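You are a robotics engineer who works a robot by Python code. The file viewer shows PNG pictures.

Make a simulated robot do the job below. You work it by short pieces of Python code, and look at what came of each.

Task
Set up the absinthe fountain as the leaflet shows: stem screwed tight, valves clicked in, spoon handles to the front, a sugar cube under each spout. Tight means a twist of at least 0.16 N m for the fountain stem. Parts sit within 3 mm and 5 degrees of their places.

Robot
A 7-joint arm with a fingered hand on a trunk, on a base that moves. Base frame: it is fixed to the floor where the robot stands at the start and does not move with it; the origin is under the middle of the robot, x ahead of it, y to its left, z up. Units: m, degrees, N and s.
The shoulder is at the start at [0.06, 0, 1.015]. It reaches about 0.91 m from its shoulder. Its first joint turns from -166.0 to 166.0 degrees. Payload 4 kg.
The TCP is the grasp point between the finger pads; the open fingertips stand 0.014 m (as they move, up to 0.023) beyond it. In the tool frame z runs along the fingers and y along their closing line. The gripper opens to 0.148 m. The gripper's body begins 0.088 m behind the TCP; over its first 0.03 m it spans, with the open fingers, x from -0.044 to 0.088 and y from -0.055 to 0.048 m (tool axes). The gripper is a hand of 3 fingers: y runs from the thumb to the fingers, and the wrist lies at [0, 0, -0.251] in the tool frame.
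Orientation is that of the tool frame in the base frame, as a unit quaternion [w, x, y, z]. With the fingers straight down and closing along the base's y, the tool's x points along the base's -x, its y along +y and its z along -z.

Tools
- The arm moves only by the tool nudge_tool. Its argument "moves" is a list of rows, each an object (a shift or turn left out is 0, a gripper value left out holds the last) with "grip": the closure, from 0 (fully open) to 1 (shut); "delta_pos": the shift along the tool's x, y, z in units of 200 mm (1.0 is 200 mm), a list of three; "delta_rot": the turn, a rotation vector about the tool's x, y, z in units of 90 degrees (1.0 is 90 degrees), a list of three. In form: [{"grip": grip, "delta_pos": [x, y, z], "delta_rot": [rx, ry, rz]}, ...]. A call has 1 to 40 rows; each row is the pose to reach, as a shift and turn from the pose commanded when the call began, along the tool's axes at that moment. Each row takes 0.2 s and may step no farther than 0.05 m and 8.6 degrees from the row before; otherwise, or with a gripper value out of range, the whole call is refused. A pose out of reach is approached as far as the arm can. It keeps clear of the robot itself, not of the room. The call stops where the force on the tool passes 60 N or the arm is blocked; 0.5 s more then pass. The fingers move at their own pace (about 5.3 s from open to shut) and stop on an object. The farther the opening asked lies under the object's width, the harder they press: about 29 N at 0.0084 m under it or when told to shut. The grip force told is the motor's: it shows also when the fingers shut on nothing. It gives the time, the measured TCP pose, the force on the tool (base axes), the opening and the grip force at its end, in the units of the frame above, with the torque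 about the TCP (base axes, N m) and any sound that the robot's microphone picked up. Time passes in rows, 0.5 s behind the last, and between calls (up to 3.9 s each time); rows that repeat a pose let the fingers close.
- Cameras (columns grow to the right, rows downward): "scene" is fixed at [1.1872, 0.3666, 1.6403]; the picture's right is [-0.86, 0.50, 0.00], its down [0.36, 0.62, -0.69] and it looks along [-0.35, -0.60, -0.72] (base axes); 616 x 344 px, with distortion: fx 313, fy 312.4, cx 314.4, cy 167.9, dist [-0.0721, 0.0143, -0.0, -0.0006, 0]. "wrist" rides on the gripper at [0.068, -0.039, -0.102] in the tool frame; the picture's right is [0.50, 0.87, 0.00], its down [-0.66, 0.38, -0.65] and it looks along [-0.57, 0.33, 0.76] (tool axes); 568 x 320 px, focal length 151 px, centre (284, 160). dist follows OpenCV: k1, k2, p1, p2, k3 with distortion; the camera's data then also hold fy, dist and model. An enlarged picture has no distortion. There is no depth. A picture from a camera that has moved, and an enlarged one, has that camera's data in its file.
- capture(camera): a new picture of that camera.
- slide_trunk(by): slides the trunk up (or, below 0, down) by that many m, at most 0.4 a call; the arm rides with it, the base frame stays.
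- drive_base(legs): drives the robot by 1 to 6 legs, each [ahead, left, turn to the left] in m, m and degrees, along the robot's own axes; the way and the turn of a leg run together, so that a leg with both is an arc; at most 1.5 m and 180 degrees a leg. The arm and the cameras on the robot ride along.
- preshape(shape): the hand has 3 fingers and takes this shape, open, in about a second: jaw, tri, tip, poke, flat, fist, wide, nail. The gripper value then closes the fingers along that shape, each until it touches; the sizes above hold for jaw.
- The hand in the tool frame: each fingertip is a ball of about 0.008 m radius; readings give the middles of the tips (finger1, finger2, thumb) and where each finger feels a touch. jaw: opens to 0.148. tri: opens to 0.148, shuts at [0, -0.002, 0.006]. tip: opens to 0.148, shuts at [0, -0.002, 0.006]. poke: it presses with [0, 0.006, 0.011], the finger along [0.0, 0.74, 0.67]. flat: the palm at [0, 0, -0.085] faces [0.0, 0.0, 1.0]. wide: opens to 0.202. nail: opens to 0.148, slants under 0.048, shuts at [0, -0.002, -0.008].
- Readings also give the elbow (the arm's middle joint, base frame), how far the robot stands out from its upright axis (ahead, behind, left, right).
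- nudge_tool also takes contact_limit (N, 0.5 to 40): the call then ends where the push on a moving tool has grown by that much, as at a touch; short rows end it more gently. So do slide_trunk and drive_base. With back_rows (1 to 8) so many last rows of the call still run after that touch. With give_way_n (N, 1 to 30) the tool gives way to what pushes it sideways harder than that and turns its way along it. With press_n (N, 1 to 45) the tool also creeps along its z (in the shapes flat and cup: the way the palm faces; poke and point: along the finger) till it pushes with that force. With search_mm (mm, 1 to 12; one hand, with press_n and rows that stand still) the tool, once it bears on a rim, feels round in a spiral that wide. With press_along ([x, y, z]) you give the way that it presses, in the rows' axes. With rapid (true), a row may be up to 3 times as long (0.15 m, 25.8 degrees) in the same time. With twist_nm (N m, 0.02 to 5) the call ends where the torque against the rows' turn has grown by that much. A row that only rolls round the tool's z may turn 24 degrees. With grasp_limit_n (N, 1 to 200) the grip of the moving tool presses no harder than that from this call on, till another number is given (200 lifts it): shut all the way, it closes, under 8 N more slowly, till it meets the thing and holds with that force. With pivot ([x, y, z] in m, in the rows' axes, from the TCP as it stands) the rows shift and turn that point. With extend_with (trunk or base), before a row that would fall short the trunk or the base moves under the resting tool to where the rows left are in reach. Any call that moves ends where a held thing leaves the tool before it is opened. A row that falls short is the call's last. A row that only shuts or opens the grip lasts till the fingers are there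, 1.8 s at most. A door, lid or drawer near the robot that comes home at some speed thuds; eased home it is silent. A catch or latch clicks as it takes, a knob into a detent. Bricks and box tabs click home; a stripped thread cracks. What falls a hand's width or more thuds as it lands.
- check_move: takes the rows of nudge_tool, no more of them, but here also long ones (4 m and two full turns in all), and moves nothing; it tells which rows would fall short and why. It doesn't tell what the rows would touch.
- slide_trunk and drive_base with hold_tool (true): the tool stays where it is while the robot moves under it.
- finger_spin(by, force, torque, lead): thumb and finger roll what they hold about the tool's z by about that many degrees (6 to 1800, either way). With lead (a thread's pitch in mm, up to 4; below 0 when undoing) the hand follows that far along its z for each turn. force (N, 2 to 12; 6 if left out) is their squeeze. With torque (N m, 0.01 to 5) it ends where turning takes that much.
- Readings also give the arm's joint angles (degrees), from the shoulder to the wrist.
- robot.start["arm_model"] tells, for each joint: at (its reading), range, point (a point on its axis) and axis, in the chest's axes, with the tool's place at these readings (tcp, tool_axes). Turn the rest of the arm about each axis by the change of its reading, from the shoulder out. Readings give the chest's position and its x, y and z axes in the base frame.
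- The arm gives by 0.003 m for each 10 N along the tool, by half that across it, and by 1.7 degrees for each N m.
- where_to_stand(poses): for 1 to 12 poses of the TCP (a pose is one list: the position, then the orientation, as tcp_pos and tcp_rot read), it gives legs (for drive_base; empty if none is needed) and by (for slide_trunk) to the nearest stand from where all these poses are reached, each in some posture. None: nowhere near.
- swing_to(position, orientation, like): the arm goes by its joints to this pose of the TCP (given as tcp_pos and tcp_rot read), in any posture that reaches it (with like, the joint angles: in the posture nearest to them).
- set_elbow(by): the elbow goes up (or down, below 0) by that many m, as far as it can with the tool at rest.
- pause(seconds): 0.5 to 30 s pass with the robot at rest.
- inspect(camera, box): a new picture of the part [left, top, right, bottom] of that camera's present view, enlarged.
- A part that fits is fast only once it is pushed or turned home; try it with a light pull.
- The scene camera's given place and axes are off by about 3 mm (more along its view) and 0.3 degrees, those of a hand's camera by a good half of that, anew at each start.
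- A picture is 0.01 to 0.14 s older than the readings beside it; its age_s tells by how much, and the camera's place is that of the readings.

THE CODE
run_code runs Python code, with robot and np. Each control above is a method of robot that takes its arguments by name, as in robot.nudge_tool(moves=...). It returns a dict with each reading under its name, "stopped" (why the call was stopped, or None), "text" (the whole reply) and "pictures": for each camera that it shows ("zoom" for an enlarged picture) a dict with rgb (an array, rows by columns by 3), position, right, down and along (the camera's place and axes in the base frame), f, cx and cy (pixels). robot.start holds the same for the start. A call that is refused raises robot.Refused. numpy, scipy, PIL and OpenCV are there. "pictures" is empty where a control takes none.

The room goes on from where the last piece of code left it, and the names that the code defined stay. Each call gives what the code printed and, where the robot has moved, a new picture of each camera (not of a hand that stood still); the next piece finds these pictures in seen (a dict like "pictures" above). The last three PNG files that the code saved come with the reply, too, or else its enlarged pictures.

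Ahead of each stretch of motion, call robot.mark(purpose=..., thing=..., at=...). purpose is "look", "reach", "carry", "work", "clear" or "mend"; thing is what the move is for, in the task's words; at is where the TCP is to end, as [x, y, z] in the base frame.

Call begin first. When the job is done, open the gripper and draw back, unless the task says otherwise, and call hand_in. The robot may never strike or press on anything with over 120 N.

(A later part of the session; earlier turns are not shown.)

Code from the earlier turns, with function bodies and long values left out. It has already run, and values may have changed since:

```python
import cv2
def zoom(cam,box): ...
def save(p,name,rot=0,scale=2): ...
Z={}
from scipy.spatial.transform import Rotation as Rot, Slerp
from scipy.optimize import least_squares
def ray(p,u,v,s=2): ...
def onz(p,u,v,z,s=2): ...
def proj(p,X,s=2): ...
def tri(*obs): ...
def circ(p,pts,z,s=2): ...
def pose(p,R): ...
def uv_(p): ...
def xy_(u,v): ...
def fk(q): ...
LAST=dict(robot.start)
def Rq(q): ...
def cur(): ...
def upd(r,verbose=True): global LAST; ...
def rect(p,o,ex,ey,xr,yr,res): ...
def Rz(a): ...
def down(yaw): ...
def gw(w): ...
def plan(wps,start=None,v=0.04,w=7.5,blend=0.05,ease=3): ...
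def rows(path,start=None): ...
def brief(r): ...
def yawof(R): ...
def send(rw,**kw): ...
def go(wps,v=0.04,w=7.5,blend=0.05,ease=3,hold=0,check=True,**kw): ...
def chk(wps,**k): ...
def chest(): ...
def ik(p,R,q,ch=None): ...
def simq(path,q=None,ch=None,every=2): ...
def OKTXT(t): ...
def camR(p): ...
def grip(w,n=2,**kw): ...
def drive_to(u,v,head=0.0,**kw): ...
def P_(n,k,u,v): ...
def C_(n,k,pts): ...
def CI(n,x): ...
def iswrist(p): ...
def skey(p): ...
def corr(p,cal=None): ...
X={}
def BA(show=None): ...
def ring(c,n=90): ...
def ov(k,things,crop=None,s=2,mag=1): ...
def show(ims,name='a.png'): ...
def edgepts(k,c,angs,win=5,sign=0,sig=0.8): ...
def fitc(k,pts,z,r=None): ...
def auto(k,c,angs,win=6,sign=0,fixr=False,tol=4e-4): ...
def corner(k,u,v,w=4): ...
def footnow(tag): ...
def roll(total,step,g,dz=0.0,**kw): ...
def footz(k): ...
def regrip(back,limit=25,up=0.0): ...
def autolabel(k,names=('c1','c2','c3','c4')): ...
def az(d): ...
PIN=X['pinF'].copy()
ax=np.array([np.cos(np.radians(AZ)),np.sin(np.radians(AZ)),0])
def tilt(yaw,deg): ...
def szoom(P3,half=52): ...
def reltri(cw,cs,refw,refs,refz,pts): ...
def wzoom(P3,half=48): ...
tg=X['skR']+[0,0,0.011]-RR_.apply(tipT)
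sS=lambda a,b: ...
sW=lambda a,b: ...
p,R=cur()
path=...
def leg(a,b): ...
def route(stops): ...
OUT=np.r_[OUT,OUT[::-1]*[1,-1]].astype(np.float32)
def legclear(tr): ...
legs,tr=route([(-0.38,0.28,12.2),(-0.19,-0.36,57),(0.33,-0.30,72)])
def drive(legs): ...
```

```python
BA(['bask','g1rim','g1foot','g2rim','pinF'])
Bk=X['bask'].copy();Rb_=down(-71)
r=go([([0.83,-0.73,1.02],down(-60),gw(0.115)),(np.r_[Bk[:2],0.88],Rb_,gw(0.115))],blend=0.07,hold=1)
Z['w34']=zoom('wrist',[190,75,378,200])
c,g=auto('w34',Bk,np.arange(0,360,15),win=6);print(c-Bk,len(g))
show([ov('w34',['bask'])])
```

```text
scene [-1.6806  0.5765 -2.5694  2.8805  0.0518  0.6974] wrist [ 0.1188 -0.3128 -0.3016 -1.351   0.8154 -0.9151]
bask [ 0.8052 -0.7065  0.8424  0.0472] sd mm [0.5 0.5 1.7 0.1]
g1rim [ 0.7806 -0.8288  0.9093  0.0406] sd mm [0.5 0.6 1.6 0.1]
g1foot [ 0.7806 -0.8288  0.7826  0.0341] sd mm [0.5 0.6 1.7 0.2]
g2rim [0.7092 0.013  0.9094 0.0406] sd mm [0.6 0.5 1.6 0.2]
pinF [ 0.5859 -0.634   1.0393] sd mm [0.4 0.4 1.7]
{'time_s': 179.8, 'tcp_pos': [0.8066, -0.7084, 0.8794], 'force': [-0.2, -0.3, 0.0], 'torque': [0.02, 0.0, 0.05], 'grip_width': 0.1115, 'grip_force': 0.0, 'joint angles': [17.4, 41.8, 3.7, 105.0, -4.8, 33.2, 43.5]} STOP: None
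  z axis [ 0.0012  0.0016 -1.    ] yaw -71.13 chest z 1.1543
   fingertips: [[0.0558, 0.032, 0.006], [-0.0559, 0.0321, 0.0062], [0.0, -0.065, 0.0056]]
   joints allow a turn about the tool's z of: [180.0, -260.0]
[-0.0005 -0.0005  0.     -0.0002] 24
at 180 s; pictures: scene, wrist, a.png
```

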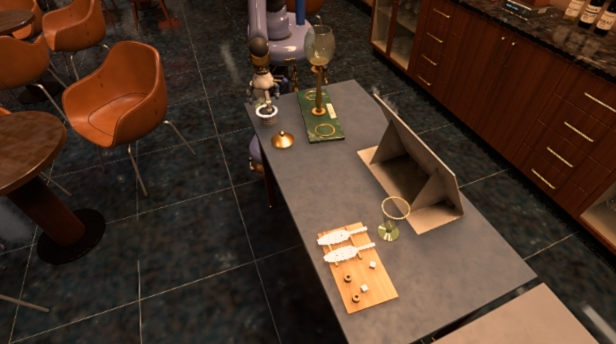

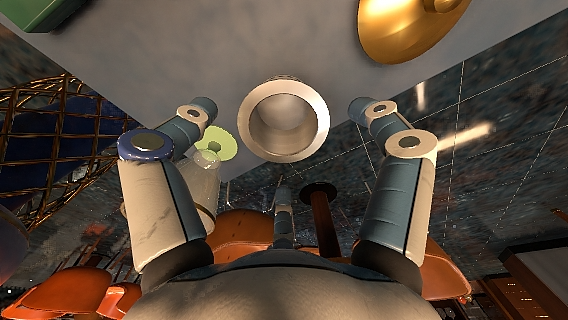

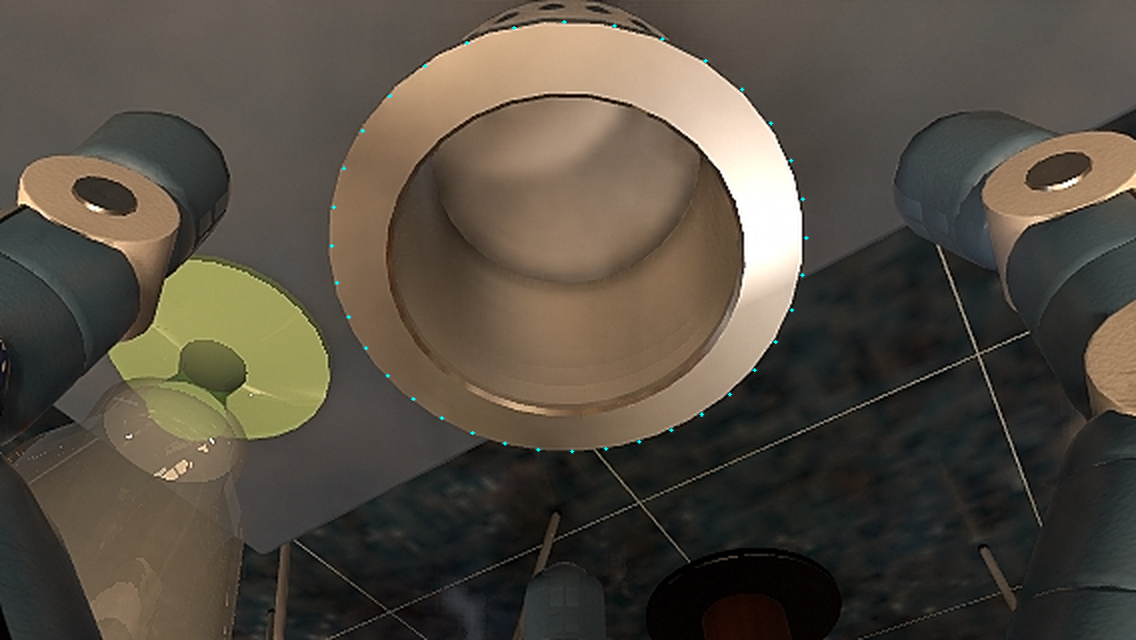

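```python
r=go([(np.r_[Bk[:2]+[0.0003,-0.0009],0.8452],Rb_,None)],v=0.015)
r=send([dict(grip=gw(0.08))]*3,grasp_limit_n=8)
Z['w35']=zoom('wrist',[190,75,378,200]);Z['s35']=szoom(Bk[:3])
show([ov('w35',['bask'],[150,0,1000,640]),ov('s35',['bask'],[400,100,830,600])])
```

```text
{'time_s': 181.3, 'tcp_pos': [0.8045, -0.7061, 0.847], 'force': [-0.3, 0.2, 0.6], 'torque': [-0.04, -0.05, -0.01], 'grip_width': 0.1115, 'grip_force': 0.0, 'joint angles': [16.7, 46.3, 3.1, 104.2, -4.9, 29.5, 43.8]} STOP: None
  z axis [ 0.0012  0.0016 -1.    ] yaw -71.04 chest z 1.1543
   fingertips: [[0.0558, 0.032, 0.006], [-0.0559, 0.0321, 0.0062], [0.0, -0.065, 0.0056]]
   joints allow a turn about the tool's z of: [180.0, -260.0]
{'time_s': 182.5, 'tcp_pos': [0.8038, -0.7052, 0.8456], 'force': [0.2, -0.6, -0.6], 'torque': [0.03, -0.01, 0.02], 'grip_width': 0.0873, 'grip_force': 8.1, 'joint angles': [16.6, 46.4, 3.1, 104.2, -4.9, 29.4, 43.8]} STOP: stopped in row 1: the held thing left the tool; the commanded pose is now the measured one
  z axis [ 0.0012  0.0016 -1.    ] yaw -71.04 chest z 1.1543
   mean force: [-0.03, 0.04, 0.07]
   fingertips: [[0.043, 0.025, 0.0059], [-0.0422, 0.0239, 0.0054], [0.0001, -0.0557, 0.0057]]
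   touch: [[0.0386, 0.0222, 0.0042], [-0.0384, 0.0218, 0.0062], [0.0002, -0.0498, 0.0051]]
   joints allow a turn about the tool's z of: [180.0, -260.0]
   stopped in row 1: the held thing left the tool; the commanded pose is now the measured one
at 182 s; pictures: scene, wrist, a.png
```

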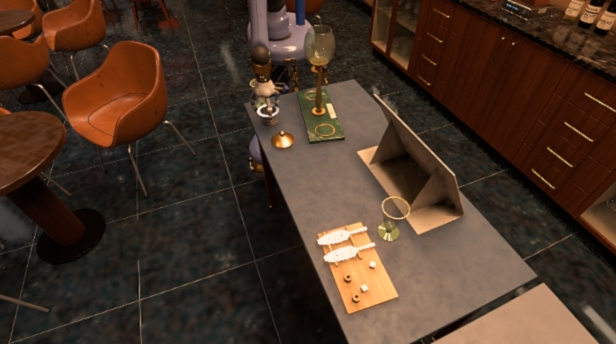

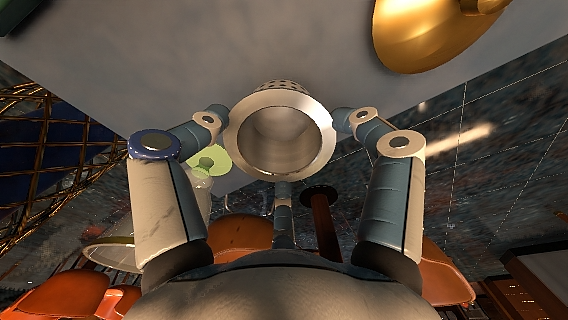

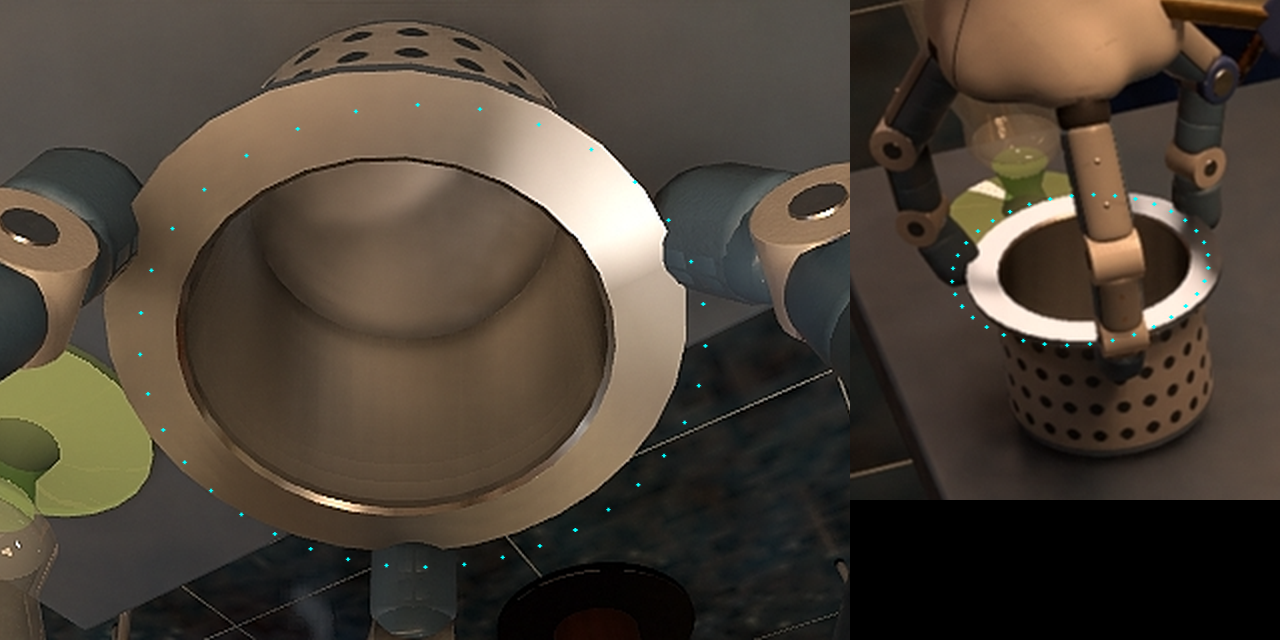

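```python
robot.mark(purpose='carry',thing='ice basket',at=[0.586,-0.634,1.182])
p,R=cur()
r=go([(p+[0,0,0.03],Rb_,None)],v=0.015,ease=2)
assert len(r['touch'])==3 and r['grip_width']>0.084 and not r['stopped']
Rb2=down(-50);tg=np.r_[PIN[:2],1.258]-Rb2.apply([0.0003,-0.004,0])
r=go([(p+[-0.01,0.003,0.15],Rb_,None),([0.74,-0.685,1.275],down(-62),None),(tg,Rb2,None)],v=0.028,blend=0.06,ease=4,hold=1)
Z['w36']=zoom('wrist',[190,60,378,200]);Z['s36']=szoom([0.586,-0.634,1.2])
show([ov('w36',[np.r_[PIN[:2],1.175,0.0458]],[200,0,950,640]),ov('s36',[np.r_[PIN[:2],1.175,0.0458]],[400,50,830,650])])
```

```text
{'time_s': 183.8, 'tcp_pos': [0.8045, -0.7048, 0.8755], 'force': [1.2, 0.2, -1.5], 'torque': [0.01, 0.0, -0.02], 'grip_width': 0.0823, 'grip_force': 7.6, 'joint angles': [16.8, 42.4, 3.4, 104.7, -4.4, 32.8, 43.5]} STOP: None
  z axis [ 0.0012  0.0016 -1.    ] yaw -71.04 chest z 1.1543
   fingertips: [[0.0405, 0.0221, 0.0053], [-0.0414, 0.0234, 0.0054], [0.0003, -0.0522, 0.0061]]
   touch: [[0.0357, 0.0208, 0.0027], [-0.0363, 0.0202, 0.005], [-0.0001, -0.0473, 0.0034]]
   joints allow a turn about the tool's z of: [180.0, -260.0]
Traceback (most recent call last):
  File "code72", line 5, in <module>
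    assert len(r['touch'])==3 and r['grip_width']>0.084 and not r['stopped']
           ^^^^^^^^^^^^^^^^^^^^^^^^^^^^^^^^^^^^^^^^^^^^^^^^^^^^^^^^^^^^^^^^^
AssertionError
at 184 s; pictures: scene, wrist
```

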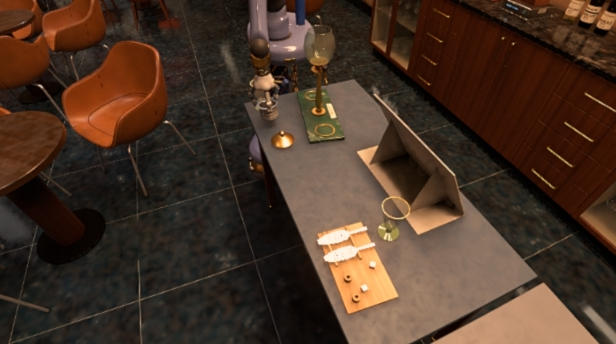

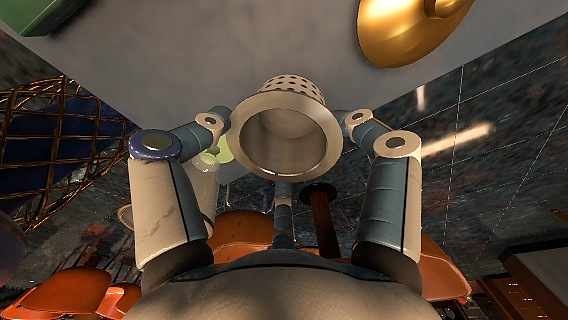

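```python
Z['w36']=zoom('wrist',[190,65,378,195]);Z['s36']=szoom(Bk[:3]+[0,0,0.02])
show([ov('w36',[],[150,0,1000,640]),ov('s36',[],[400,100,830,600])])
```

```text
at 184 s; pictures: a.png
```

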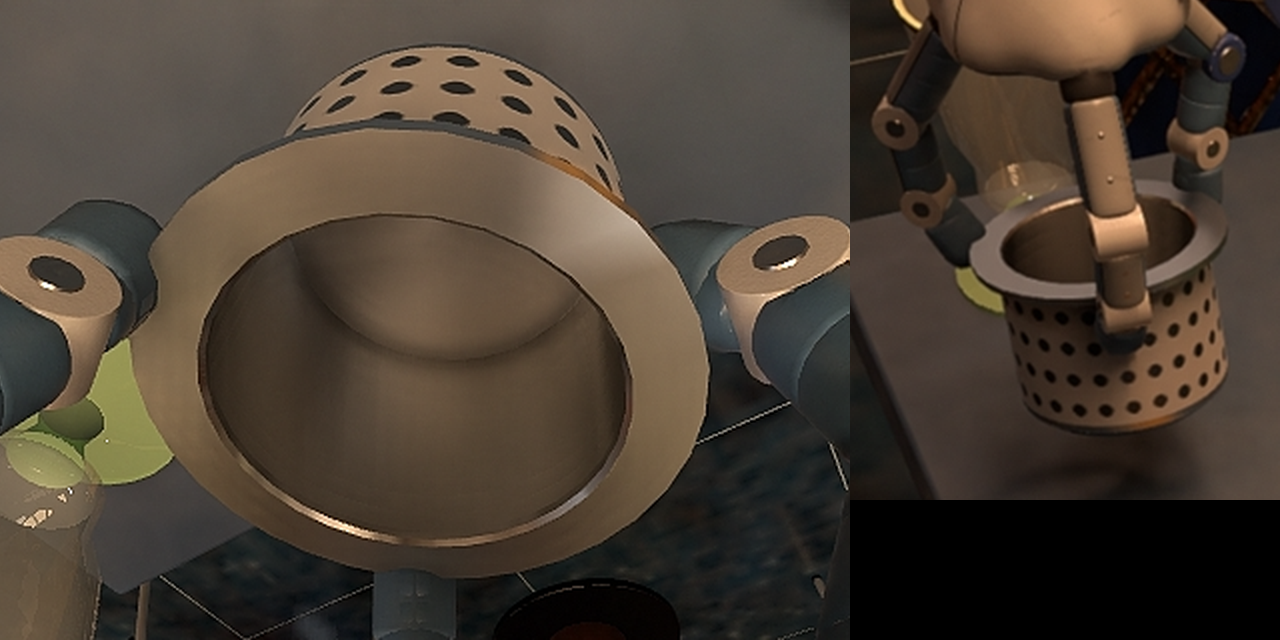

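```python
r=robot.pause(seconds=2);upd(r,False);brief(r)
Z['w37']=zoom('wrist',[190,65,378,195]);Z['s37']=szoom(Bk[:3]+[0,0,0.02])
a=Z['w36']['rgb'].astype(int);b=Z['w37']['rgb'].astype(int)
show([ov('w37',[],[150,0,1000,640]),np.clip(np.abs(a-b)*4,0,255).astype(np.uint8)[:,100:470]])
```

```text
{'time_s': 185.8, 'tcp_pos': [0.8044, -0.7048, 0.8757], 'force': [-0.7, -0.5, -1.6], 'torque': [0.01, 0.0, 0.02], 'grip_width': 0.0824, 'grip_force': 8.1, 'joint angles': [16.8, 42.4, 3.4, 104.7, -4.4, 32.9, 43.5]} STOP: None
  z axis [ 0.0012  0.0016 -1.    ] yaw -71.04 chest z 1.1543
   mean force: [0.11, 0.01, -0.84]
   fingertips: [[0.0405, 0.0221, 0.0053], [-0.0414, 0.0234, 0.0054], [0.0003, -0.0522, 0.0061]]
   touch: [[0.0364, 0.0209, 0.0026], [-0.0351, 0.0196, 0.0046], [0.0002, -0.0477, 0.0022]]
at 186 s; pictures: scene, wrist, a.png
```

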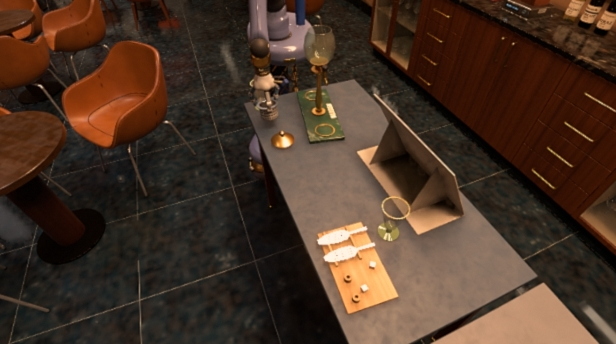

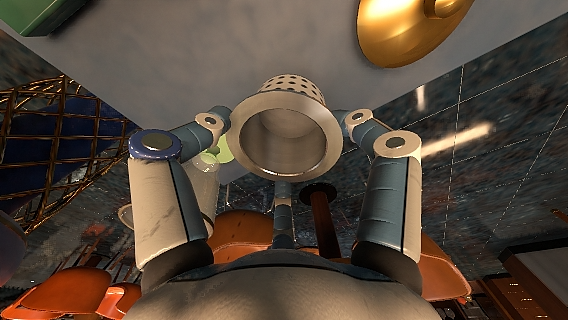

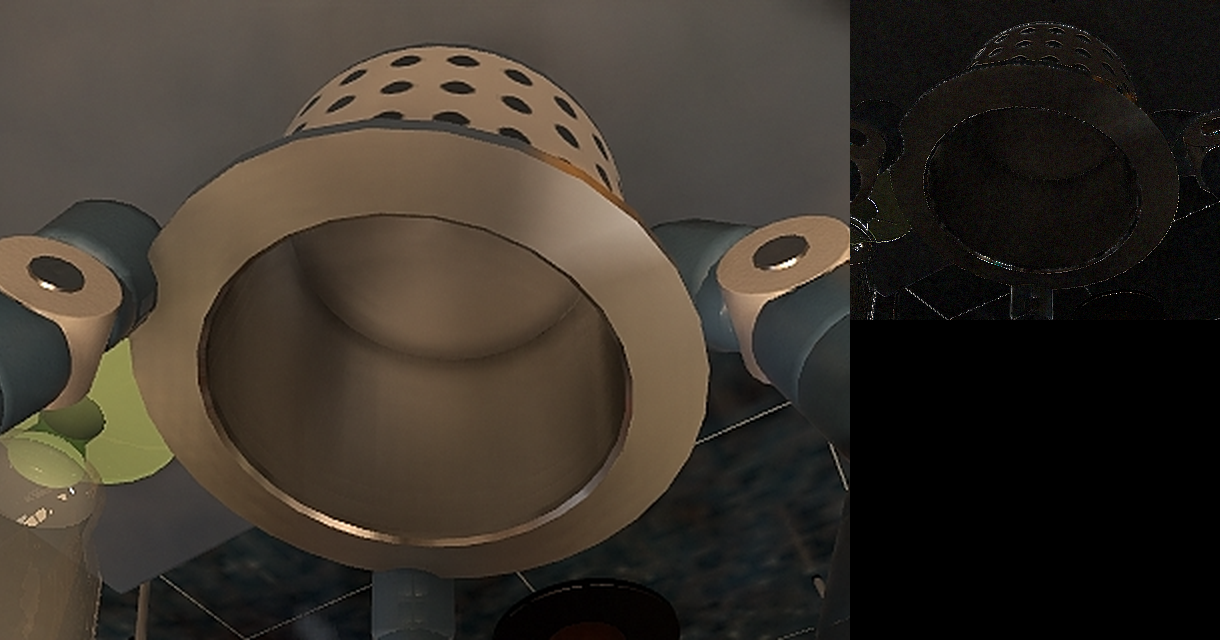

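```python
def circ3(c,n,r,N=180):
    n=np.array(n)/np.linalg.norm(n);a=np.cross([0,1,0],n);a/=np.linalg.norm(a);b=np.cross(n,a);t=np.linspace(0,2*np.pi,N)
    return np.array(c)+r*(np.cos(t)[:,None]*a+np.sin(t)[:,None]*b)
def sdist(cam,C,pts):
    poly=proj(cam,C);out=[]
    for q in np.array(pts,float):
        i=min(np.argmin(np.linalg.norm((poly[1:]+poly[:-1])/2-q,axis=1)),len(poly)-2);t=poly[i+1]-poly[i];t/=np.linalg.norm(t);d=q-poly[i];out.append(d[0]*t[1]-d[1]*t[0])
    return np.array(out)
def fit3(obs,c0,shift_sd=0.0008):
    """obs: (key,r,h,pts): circle radius r at height h along axis. returns centre, axis (wrist-cam frame of reading)"""
    def f(x):
        n=np.r_[x[3:5],1];n/=np.linalg.norm(n);res=[x[5:8]/shift_sd]
        for k,r_,h,pts in obs:
            res.append(sdist(corr(Z[k]),circ3(x[:3]+h*n+(0 if iswrist(Z[k]) else x[5:8]),n,r_),pts)/1.5)
        return np.concatenate(res)
    s=least_squares(f,np.r_[c0,0,0,0,0,0],x_scale=[1e-3]*3+[1e-2]*2+[1e-3]*3,loss='soft_l1',diff_step=None);n=np.r_[s.x[3:5],1];n/=np.linalg.norm(n)
    print('c',s.x[:3],'tilt deg',np.degrees(n[:2]),'scene shift',s.x[5:]*1000,'res',np.round(np.abs(s.fun).max(),1));return s.x[:3],n
W_=lambda l:[(a+150,b) for a,b in l];S_=lambda l:[(a-850+400,b+100) for a,b in l]
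c,n=fit3([('w37',0.0472,0,W_([(131,345),(395,127),(709,375),(450,578),(240,515),(640,505),(620,208),(235,165)])),('s36',0.0472,0,S_([(969,258),(1228,217),(1065,297),(1150,179),(1190,268)]))],Bk[:3]+[0,0,0.035])
p,R=cur();bT=R.inv().apply(c-p);nT=R.inv().apply(n);print(bT,np.degrees(nT))
show([ov('w37',[circ3(c,n,0.0472,40),circ3(c-0.058*n,n,0.039,40)],[150,0,1000,640]),ov('s36',[circ3(c,n,0.0472,40),circ3(c-0.058*n,n,0.039,40)],[400,100,830,600])])
```

```text
c [ 0.8011 -0.7035  0.878 ] tilt deg [-0.4259 -8.5453] scene shift [-0.695   0.4748 -0.3198] res 3.9
[ 0.0023 -0.0027 -0.0023] [ -7.8773  -3.0877 -56.6676]
at 186 s; pictures: a.png
```

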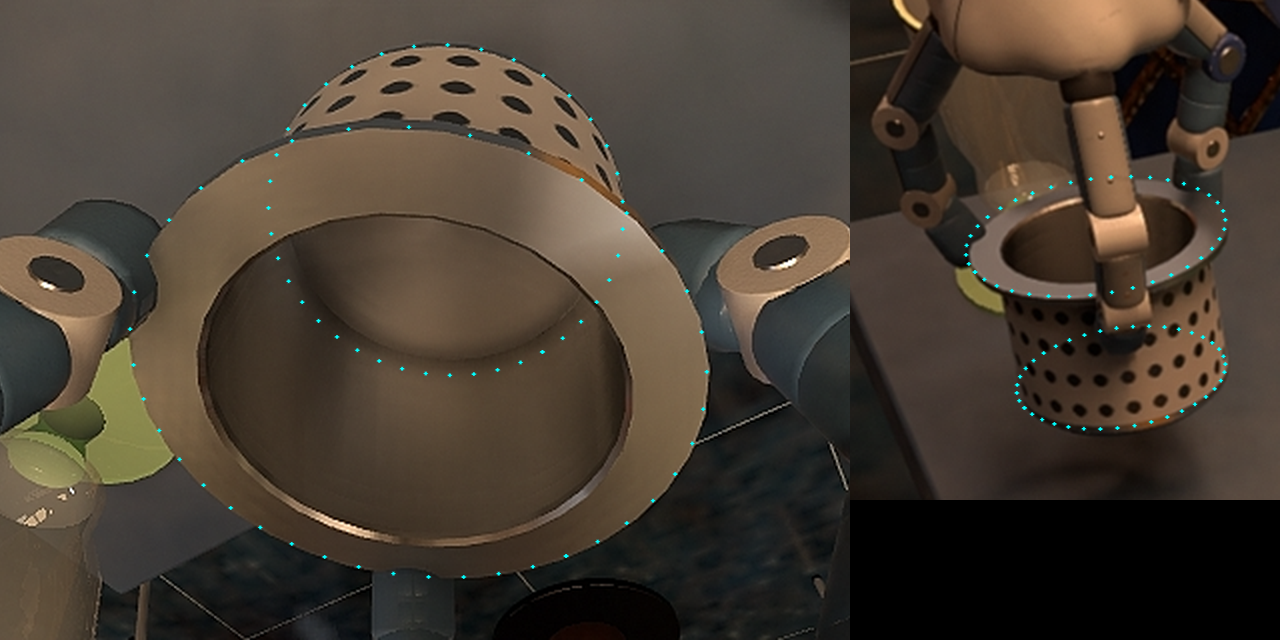

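```python
def align(a,b=(0,0,1)):
    a=np.array(a)/np.linalg.norm(a);v_=np.cross(a,b);s=np.linalg.norm(v_);return Rot.from_rotvec(v_/max(s,1e-12)*np.arctan2(s,a@np.array(b)))
Rb2=align(n)*R;tg=np.r_[PIN[:2],1.175+0.062+0.012]-Rb2.apply(bT)
r=go([(p+[-0.01,0.003,0.15],R,None),([0.74,-0.685,1.275],Rb2,None),(tg+[0.04,-0.012,0.015],Rb2,None),(tg,Rb2,None)],v=0.026,blend=0.06,ease=4,hold=1)
Z['w38']=zoom('wrist',[190,65,378,195]);Z['s38']=szoom([0.586,-0.634,1.21])
p,R=cur();c=p+R.apply(bT);n=R.apply(nT);print(c-PIN,np.degrees(n[:2]))
th_=[np.r_[PIN[:2],1.175,0.0458],circ3(c,n,0.0472,40),circ3(c-0.058*n,n,0.039,40)]
show([ov('w38',th_,[200,0,950,640]),ov('s38',th_,[400,50,830,650])])
```

```text
{'time_s': 191.3, 'tcp_pos': [0.5889, -0.6375, 1.247], 'force': [-0.2, 0.1, 0.4], 'torque': [0.02, 0.0, -0.02], 'grip_width': 0.0824, 'grip_force': 8.1, 'joint angles': [-9.0, 25.9, 8.6, 61.3, -3.3, 101.6, 70.4]} STOP: None
  z axis [-0.0079 -0.1487 -0.9889] yaw -70.66 chest z 1.1543
   fingertips: [[0.0405, 0.0221, 0.0053], [-0.0414, 0.0234, 0.0054], [0.0003, -0.0522, 0.0061]]
   touch: [[0.0353, 0.0207, 0.0024], [-0.0359, 0.0198, 0.0048], [-0.0006, -0.0467, 0.0034]]
   joints allow a turn about the tool's z of: [110.0, -270.0]
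[-0.0007 -0.0022  0.2095] [0.1129 0.0667]
at 191 s; pictures: scene, wrist, a.png
```

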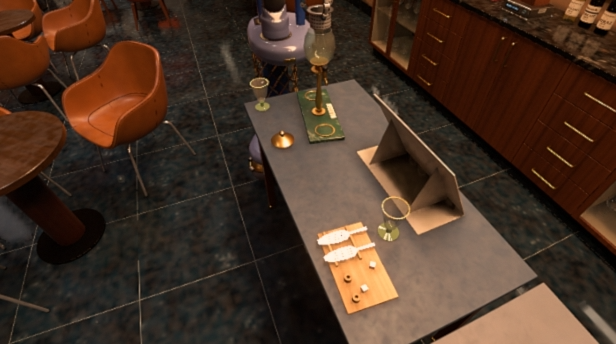

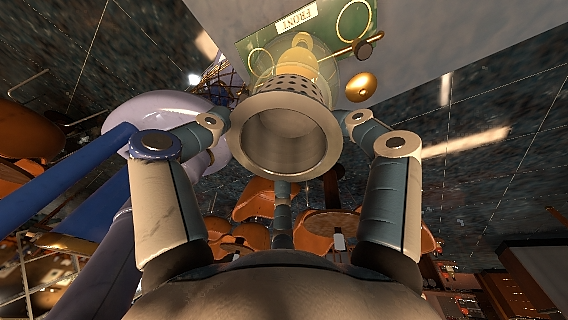

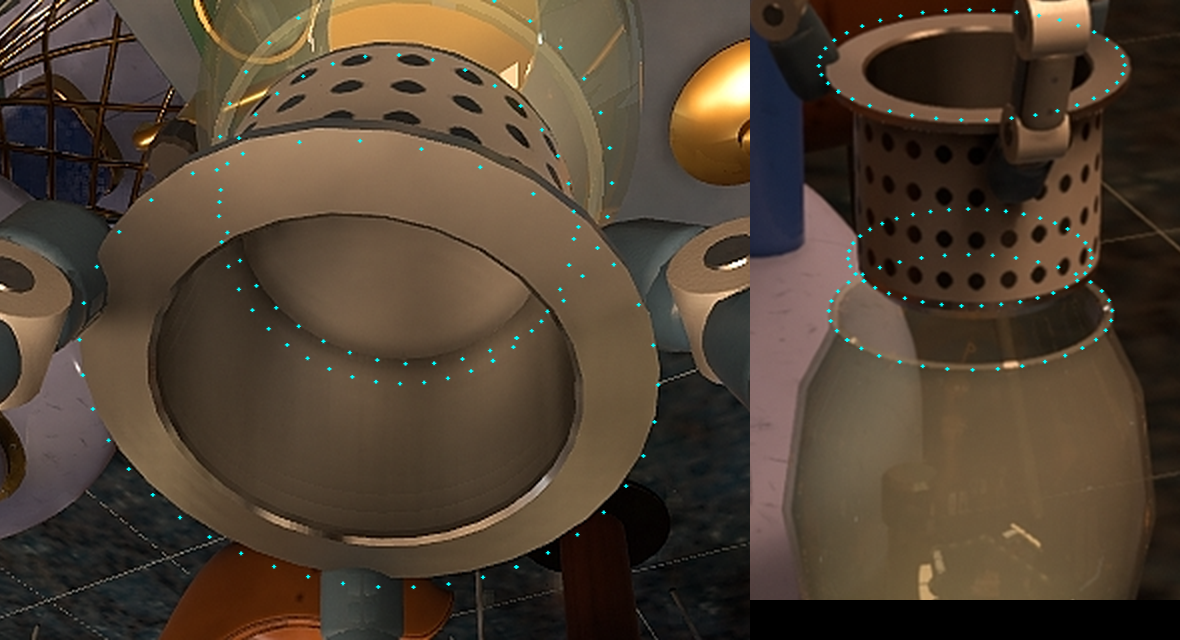

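```python
off=np.array([0.0016,-0.0005,0])+np.r_[(c-PIN)[:2],0]   # bias so that readings-based plan lands on the axis
def basket_pose(R_,ztcp):
    cc=R_.apply(bT);nn=R_.apply(nT);h=(ztcp+cc[2]-1.175)/nn[2]
    q=cc-h*nn
    return np.r_[PIN[:2]+off[:2]-q[:2],ztcp]
Rv_=down(-71)
r=go([(basket_pose(R,1.238),R,None),(basket_pose(R,1.215),R,None),(basket_pose(Rv_,1.194),Rv_,None),(basket_pose(Rv_,1.184),Rv_,None)],v=0.005,w=2.5,blend=0.004,ease=1,contact_limit=2.5)
Z['w39']=zoom('wrist',[190,65,378,195]);Z['s39']=szoom([0.586,-0.634,1.21])
th_=[np.r_[PIN[:2],1.175,0.0458]]
show([ov('w39',th_,[200,0,950,640]),ov('s39',th_,[400,50,830,650])])
```

```text
{'time_s': 193.2, 'tcp_pos': [0.5904, -0.637, 1.2219], 'force': [-0.8, 0.6, 0.7], 'torque': [0.04, -0.01, 0.03], 'grip_width': 0.08, 'grip_force': 1.1, 'joint angles': [-6.8, 25.4, 11.1, 66.6, -4.2, 96.8, 70.9]} STOP: stopped in row 7: the force on the tool changed by as much as was asked; the commanded pose now lies on the row's line, as far along as the tool got
  z axis [-0.0094 -0.1474 -0.989 ] yaw -70.59 chest z 1.1539
   fingertips: [[0.0409, 0.0225, 0.0059], [-0.0386, 0.0215, 0.0065], [-0.0005, -0.0504, 0.0059]]
   touch: [[0.0355, 0.0192, 0.0079], [-0.032, 0.018, 0.0054], [0.0003, -0.0464, -0.0039]]
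   joints allow a turn about the tool's z of: [110.0, -270.0]
   stopped in row 7: the force on the tool changed by as much as was asked; the commanded pose now lies on the row's line, as far along as the tool got
at 193 s; pictures: scene, wrist, a.png
```

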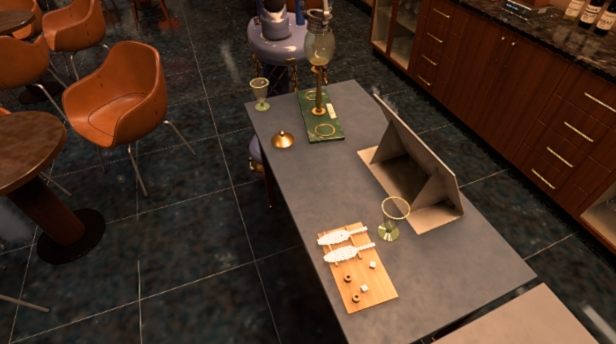

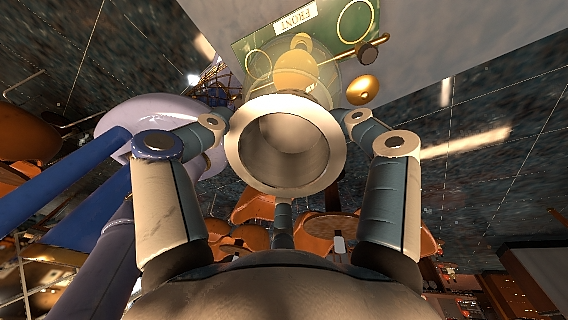

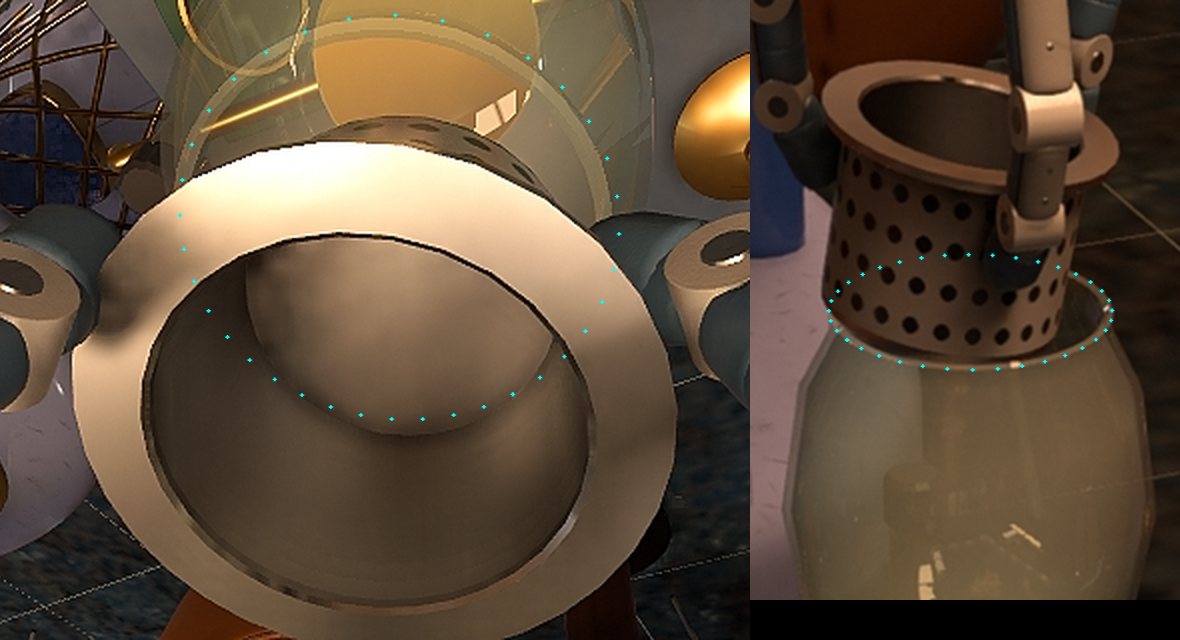

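```python
robot.mark(purpose='mend',thing='ice basket',at=[0.586,-0.634,1.23])
p,R=cur();tg=np.r_[PIN[:2],1.231]-Rv_.apply([0.001,-0.003,0])
r=go([(tg,Rv_,gw(0.0835))],v=0.002,w=1.5,ease=2,hold=3)
Z['w40']=zoom('wrist',[190,55,378,205]);Z['s40']=szoom([0.586,-0.634,1.21])
show([ov('w40',th_,[200,0,950,640]),ov('s40',th_,[400,50,830,650])])
```

```text
{'time_s': 195.3, 'tcp_pos': [0.589, -0.6339, 1.2321], 'force': [-1.2, 0.5, -0.7], 'torque': [0.04, 0.01, 0.03], 'grip_width': 0.084, 'grip_force': 0.0, 'joint angles': [-6.3, 19.1, 11.1, 73.9, -4.0, 87.4, 71.3]} STOP: None
  z axis [ 0.006  -0.0019 -1.    ] yaw -71.29 chest z 1.1539
   mean force: [-0.09, -0.13, -0.89]
   fingertips: [[0.0431, 0.0243, 0.0059], [-0.0397, 0.0223, 0.0063], [0.0004, -0.0525, 0.0065]]
   touch: [[0.0392, 0.0215, -0.0003], [-0.0385, 0.0222, -0.0053], [-0.0002, -0.0459, 0.0018]]
   joints allow a turn about the tool's z of: [110.0, -280.0]
at 195 s; pictures: scene, wrist, a.png
```

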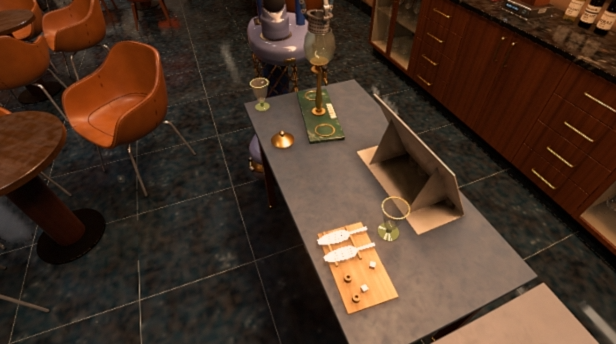

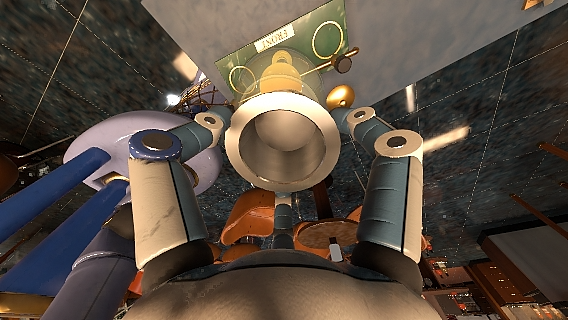

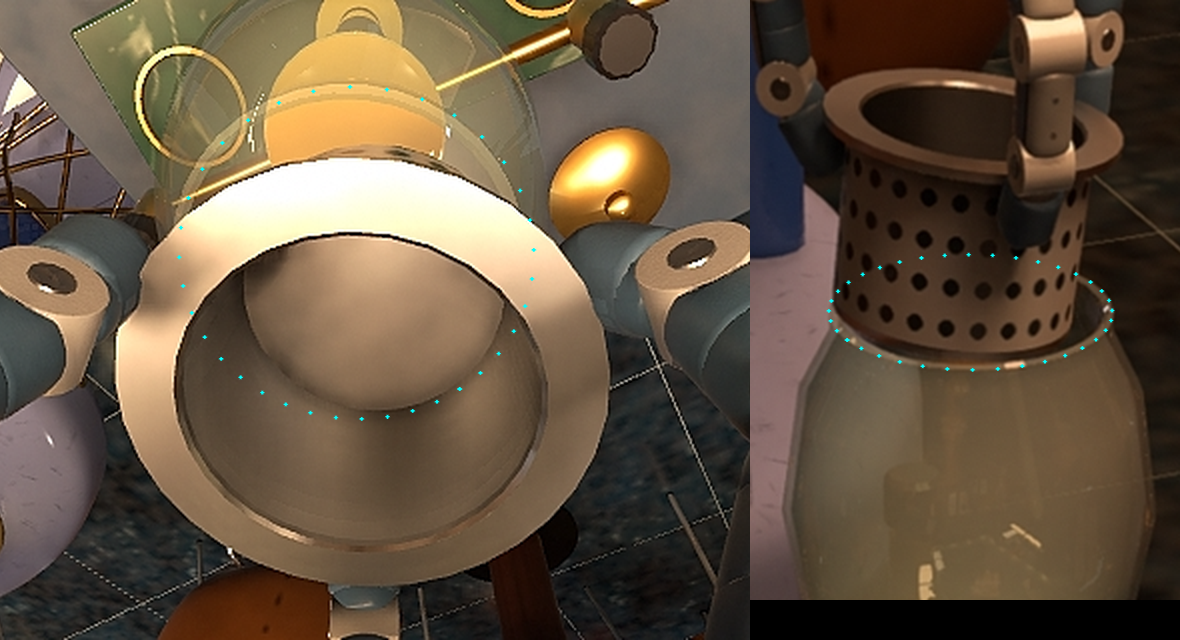

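```python
W_=lambda l:[(a+200,b) for a,b in l];S_=lambda l:[(a-750+400,b+50) for a,b in l]
c,n=fit3([('w40',0.0472,0,W_([(117,360),(375,157),(609,385),(365,586),(190,530),(540,524),(520,208),(215,200)])),('s40',0.0472,0,S_([(823,100),(1123,145),(920,69),(1005,174),(880,150)])),('s40',0.039,-0.0605,S_([(833,300),(1075,325),(975,355),(880,339)]))],[.586,-.634,1.236])
cu,g=auto('w40',np.r_[PIN[:2],1.175,0.0458],np.arange(80,200,6),win=3,fixr=True);print('urn in wrist',cu[:2]-PIN[:2],len(g))
p,R=cur();bT=R.inv().apply(c-p);nT=R.inv().apply(n);print('top',c-cu[:3],'bottom',c-0.0615*n-cu[:3])
tt=[cu,circ3(c,n,0.0472,40),circ3(c-0.0605*n,n,0.039,40)]
show([ov('w40',tt,[250,50,850,640]),ov('s40',tt[1:],[450,100,800,450],mag=2)])
```

```text
c [ 0.587  -0.6322  1.2329] tilt deg [-4.9988  2.7471] scene shift [-0.6638 -0.1137  2.2598] res 6.6
urn in wrist [-0.0017 -0.0011] 20
top [0.0023 0.0026 0.0579] bottom [ 0.0077 -0.0004 -0.0033]
at 195 s; pictures: a.png
```

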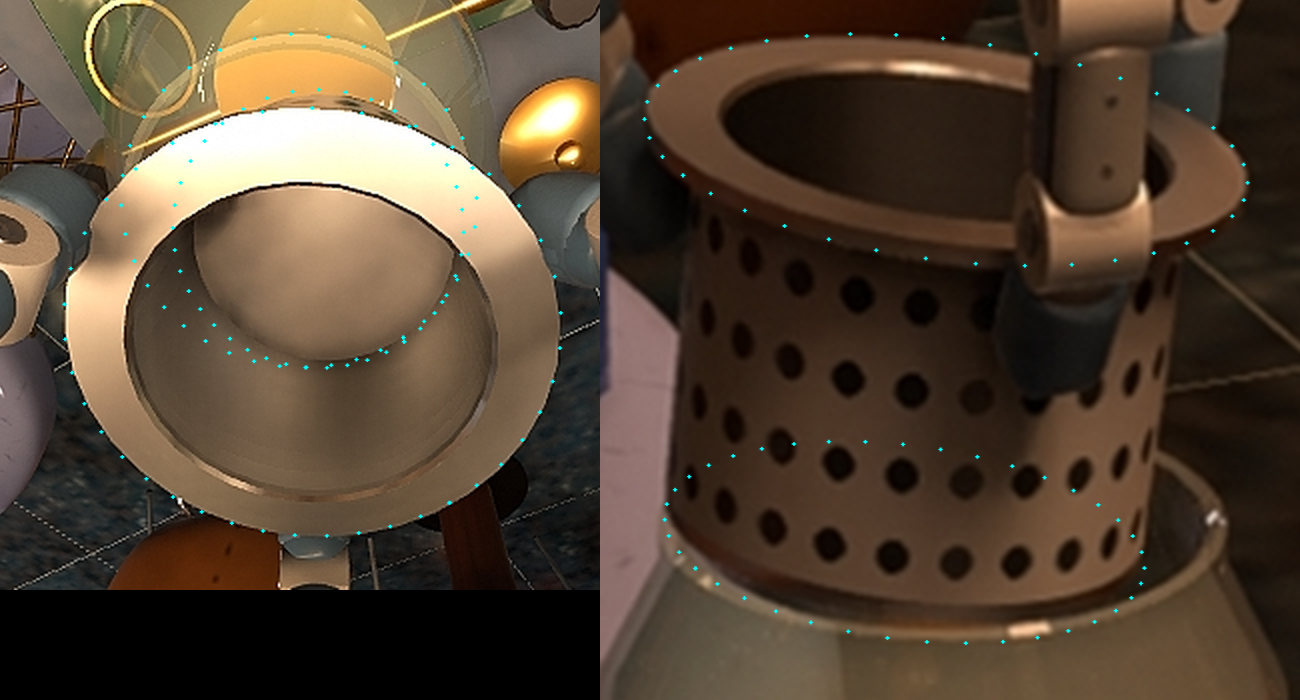

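```python
S2_=lambda l:[(450+(a-600)/2,100+b/2) for a,b in l]
c,n=fit3([('w40',0.0472,0,W_([(117,360),(375,157),(609,385),(365,586),(520,208),(215,200)])),('s40',0.0472,0,S2_([(648,105),(1246,185),(850,37),(1000,248),(800,213)])),('s40',0.039,-0.056,S2_([(667,505),(1145,555),(970,612),(760,574)]))],[.586,-.634,1.236])
p,R=cur();bT=R.inv().apply(c-p);nT=R.inv().apply(n);print('top',c-cu[:3],'bottom',c-0.058*n-cu[:3])
tt=[cu,circ3(c,n,0.0472,40),circ3(c-0.056*n,n,0.039,40)]
ci,g=auto('w40',np.r_[cu[:3],0.0425],np.arange(95,185,6),win=2);print(ci,len(g))
show([ov('w40',tt,[250,50,850,640]),ov('s40',tt[1:],[450,100,800,450],mag=2)])
```

```text
c [ 0.5869 -0.6324  1.2324] tilt deg [-6.7235  1.6708] scene shift [-0.2631  0.0436  0.8176] res 2.4
top [0.0023 0.0024 0.0574] bottom [ 0.0091  0.0007 -0.0002]
[ 0.5849 -0.6331  1.175   0.0421] 7
at 195 s; pictures: a.png
```

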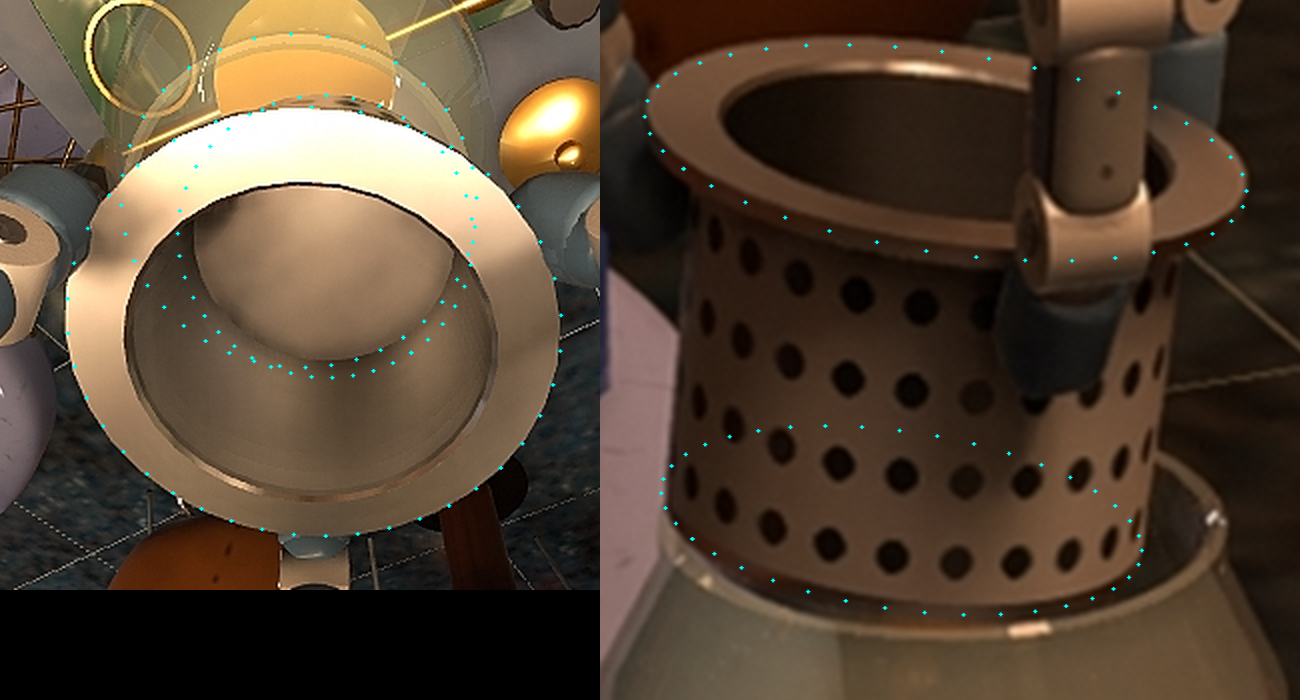

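```python
robot.mark(purpose='carry',thing='ice basket',at=[0.586,-0.634,1.186])
off=np.array([0.0005,-0.0003,0])
r=go([(basket_pose(R,p[2]),R,None),(basket_pose(R,1.215),R,None),(basket_pose(R,1.1915),R,None)],v=0.0035,blend=0.002,ease=1,contact_limit=2.5)
Z['w41']=zoom('wrist',[190,55,378,205]);Z['s41']=szoom([0.586,-0.634,1.21])
show([ov('w41',th_,[200,0,950,640]),ov('s41',th_,[400,50,830,650])])
```

```text
{'time_s': 199.0, 'tcp_pos': [0.5861, -0.6346, 1.1907], 'force': [-1.5, -0.1, 1.0], 'torque': [0.08, -0.05, -0.02], 'grip_width': 0.0846, 'grip_force': 0.0, 'joint angles': [-6.5, 18.7, 10.9, 81.5, -4.0, 80.2, 71.8]} STOP: stopped in row 14: the force on the tool changed by as much as was asked; the commanded pose now lies on the row's line, as far along as the tool got
  z axis [ 0.0088 -0.0014 -1.    ] yaw -71.29 chest z 1.1539
   fingertips: [[0.0431, 0.0243, 0.0059], [-0.0397, 0.0223, 0.0063], [0.0004, -0.0525, 0.0065]]
   touch: [[0.0363, 0.0196, 0.0082], [-0.0334, 0.02, 0.0062], [-0.0002, -0.0502, -0.0108]]
   joints allow a turn about the tool's z of: [110.0, -280.0]
   stopped in row 14: the force on the tool changed by as much as was asked; the commanded pose now lies on the row's line, as far along as the tool got
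at 199 s; pictures: scene, wrist, a.png
```

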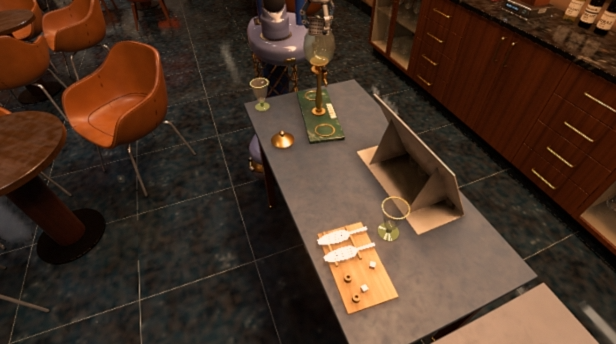

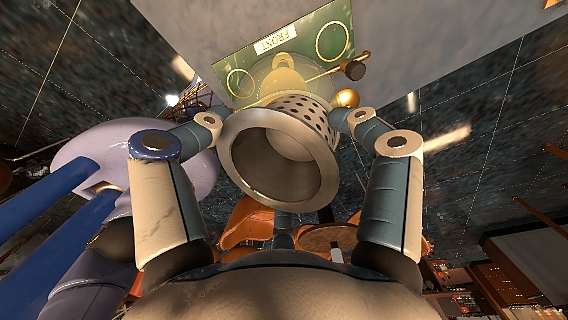

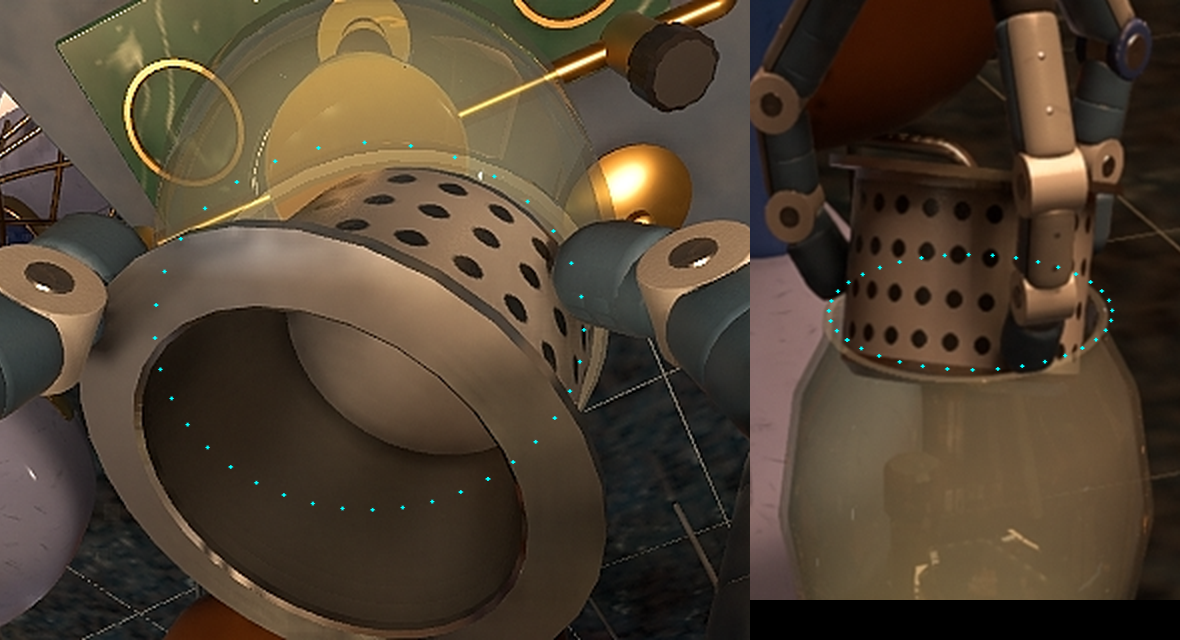

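```python
c,n=fit3([('w41',0.0472,0,W_([(81,375),(245,227),(604,520),(420,280),(530,375),(130,500),(260,602),(130,267)])),('s41',0.0472,0,S_([(829,155),(950,163)]))],[.58,-.645,1.22])
cu2,nu2=fit3([('w41',0.0458,0,W_([(390,151),(280,178),(480,168),(560,228),(603,345)])),('s41',0.0458,0,S_([(826,322),(1110,322),(968,382),(870,365)]))],[.586,-.634,1.175])
print('bottom',c-0.058*n-cu2)
tt=[circ3(cu2,nu2,0.0458,40),circ3(c,n,0.0472,40),circ3(c-0.056*n,n,0.039,40)]
show([ov('w41',tt,[250,100,850,640]),ov('s41',[],[450,150,800,470],mag=2)])
show([ov('w38',[],[380,0,850,240],mag=2.5)],'b.png')
```

```text
c [ 0.5809 -0.6414  1.2135] tilt deg [-12.1946 -16.4295] scene shift [-0.1723 -0.2378  3.7822] res 4.7
c [ 0.5903 -0.6319  1.1737] tilt deg [-0.3766 -0.7374] scene shift [-0.9239  1.3343 -0.9773] res 2.3
bottom [ 0.0029  0.0071 -0.0143]
at 199 s; pictures: a.png, b.png
```

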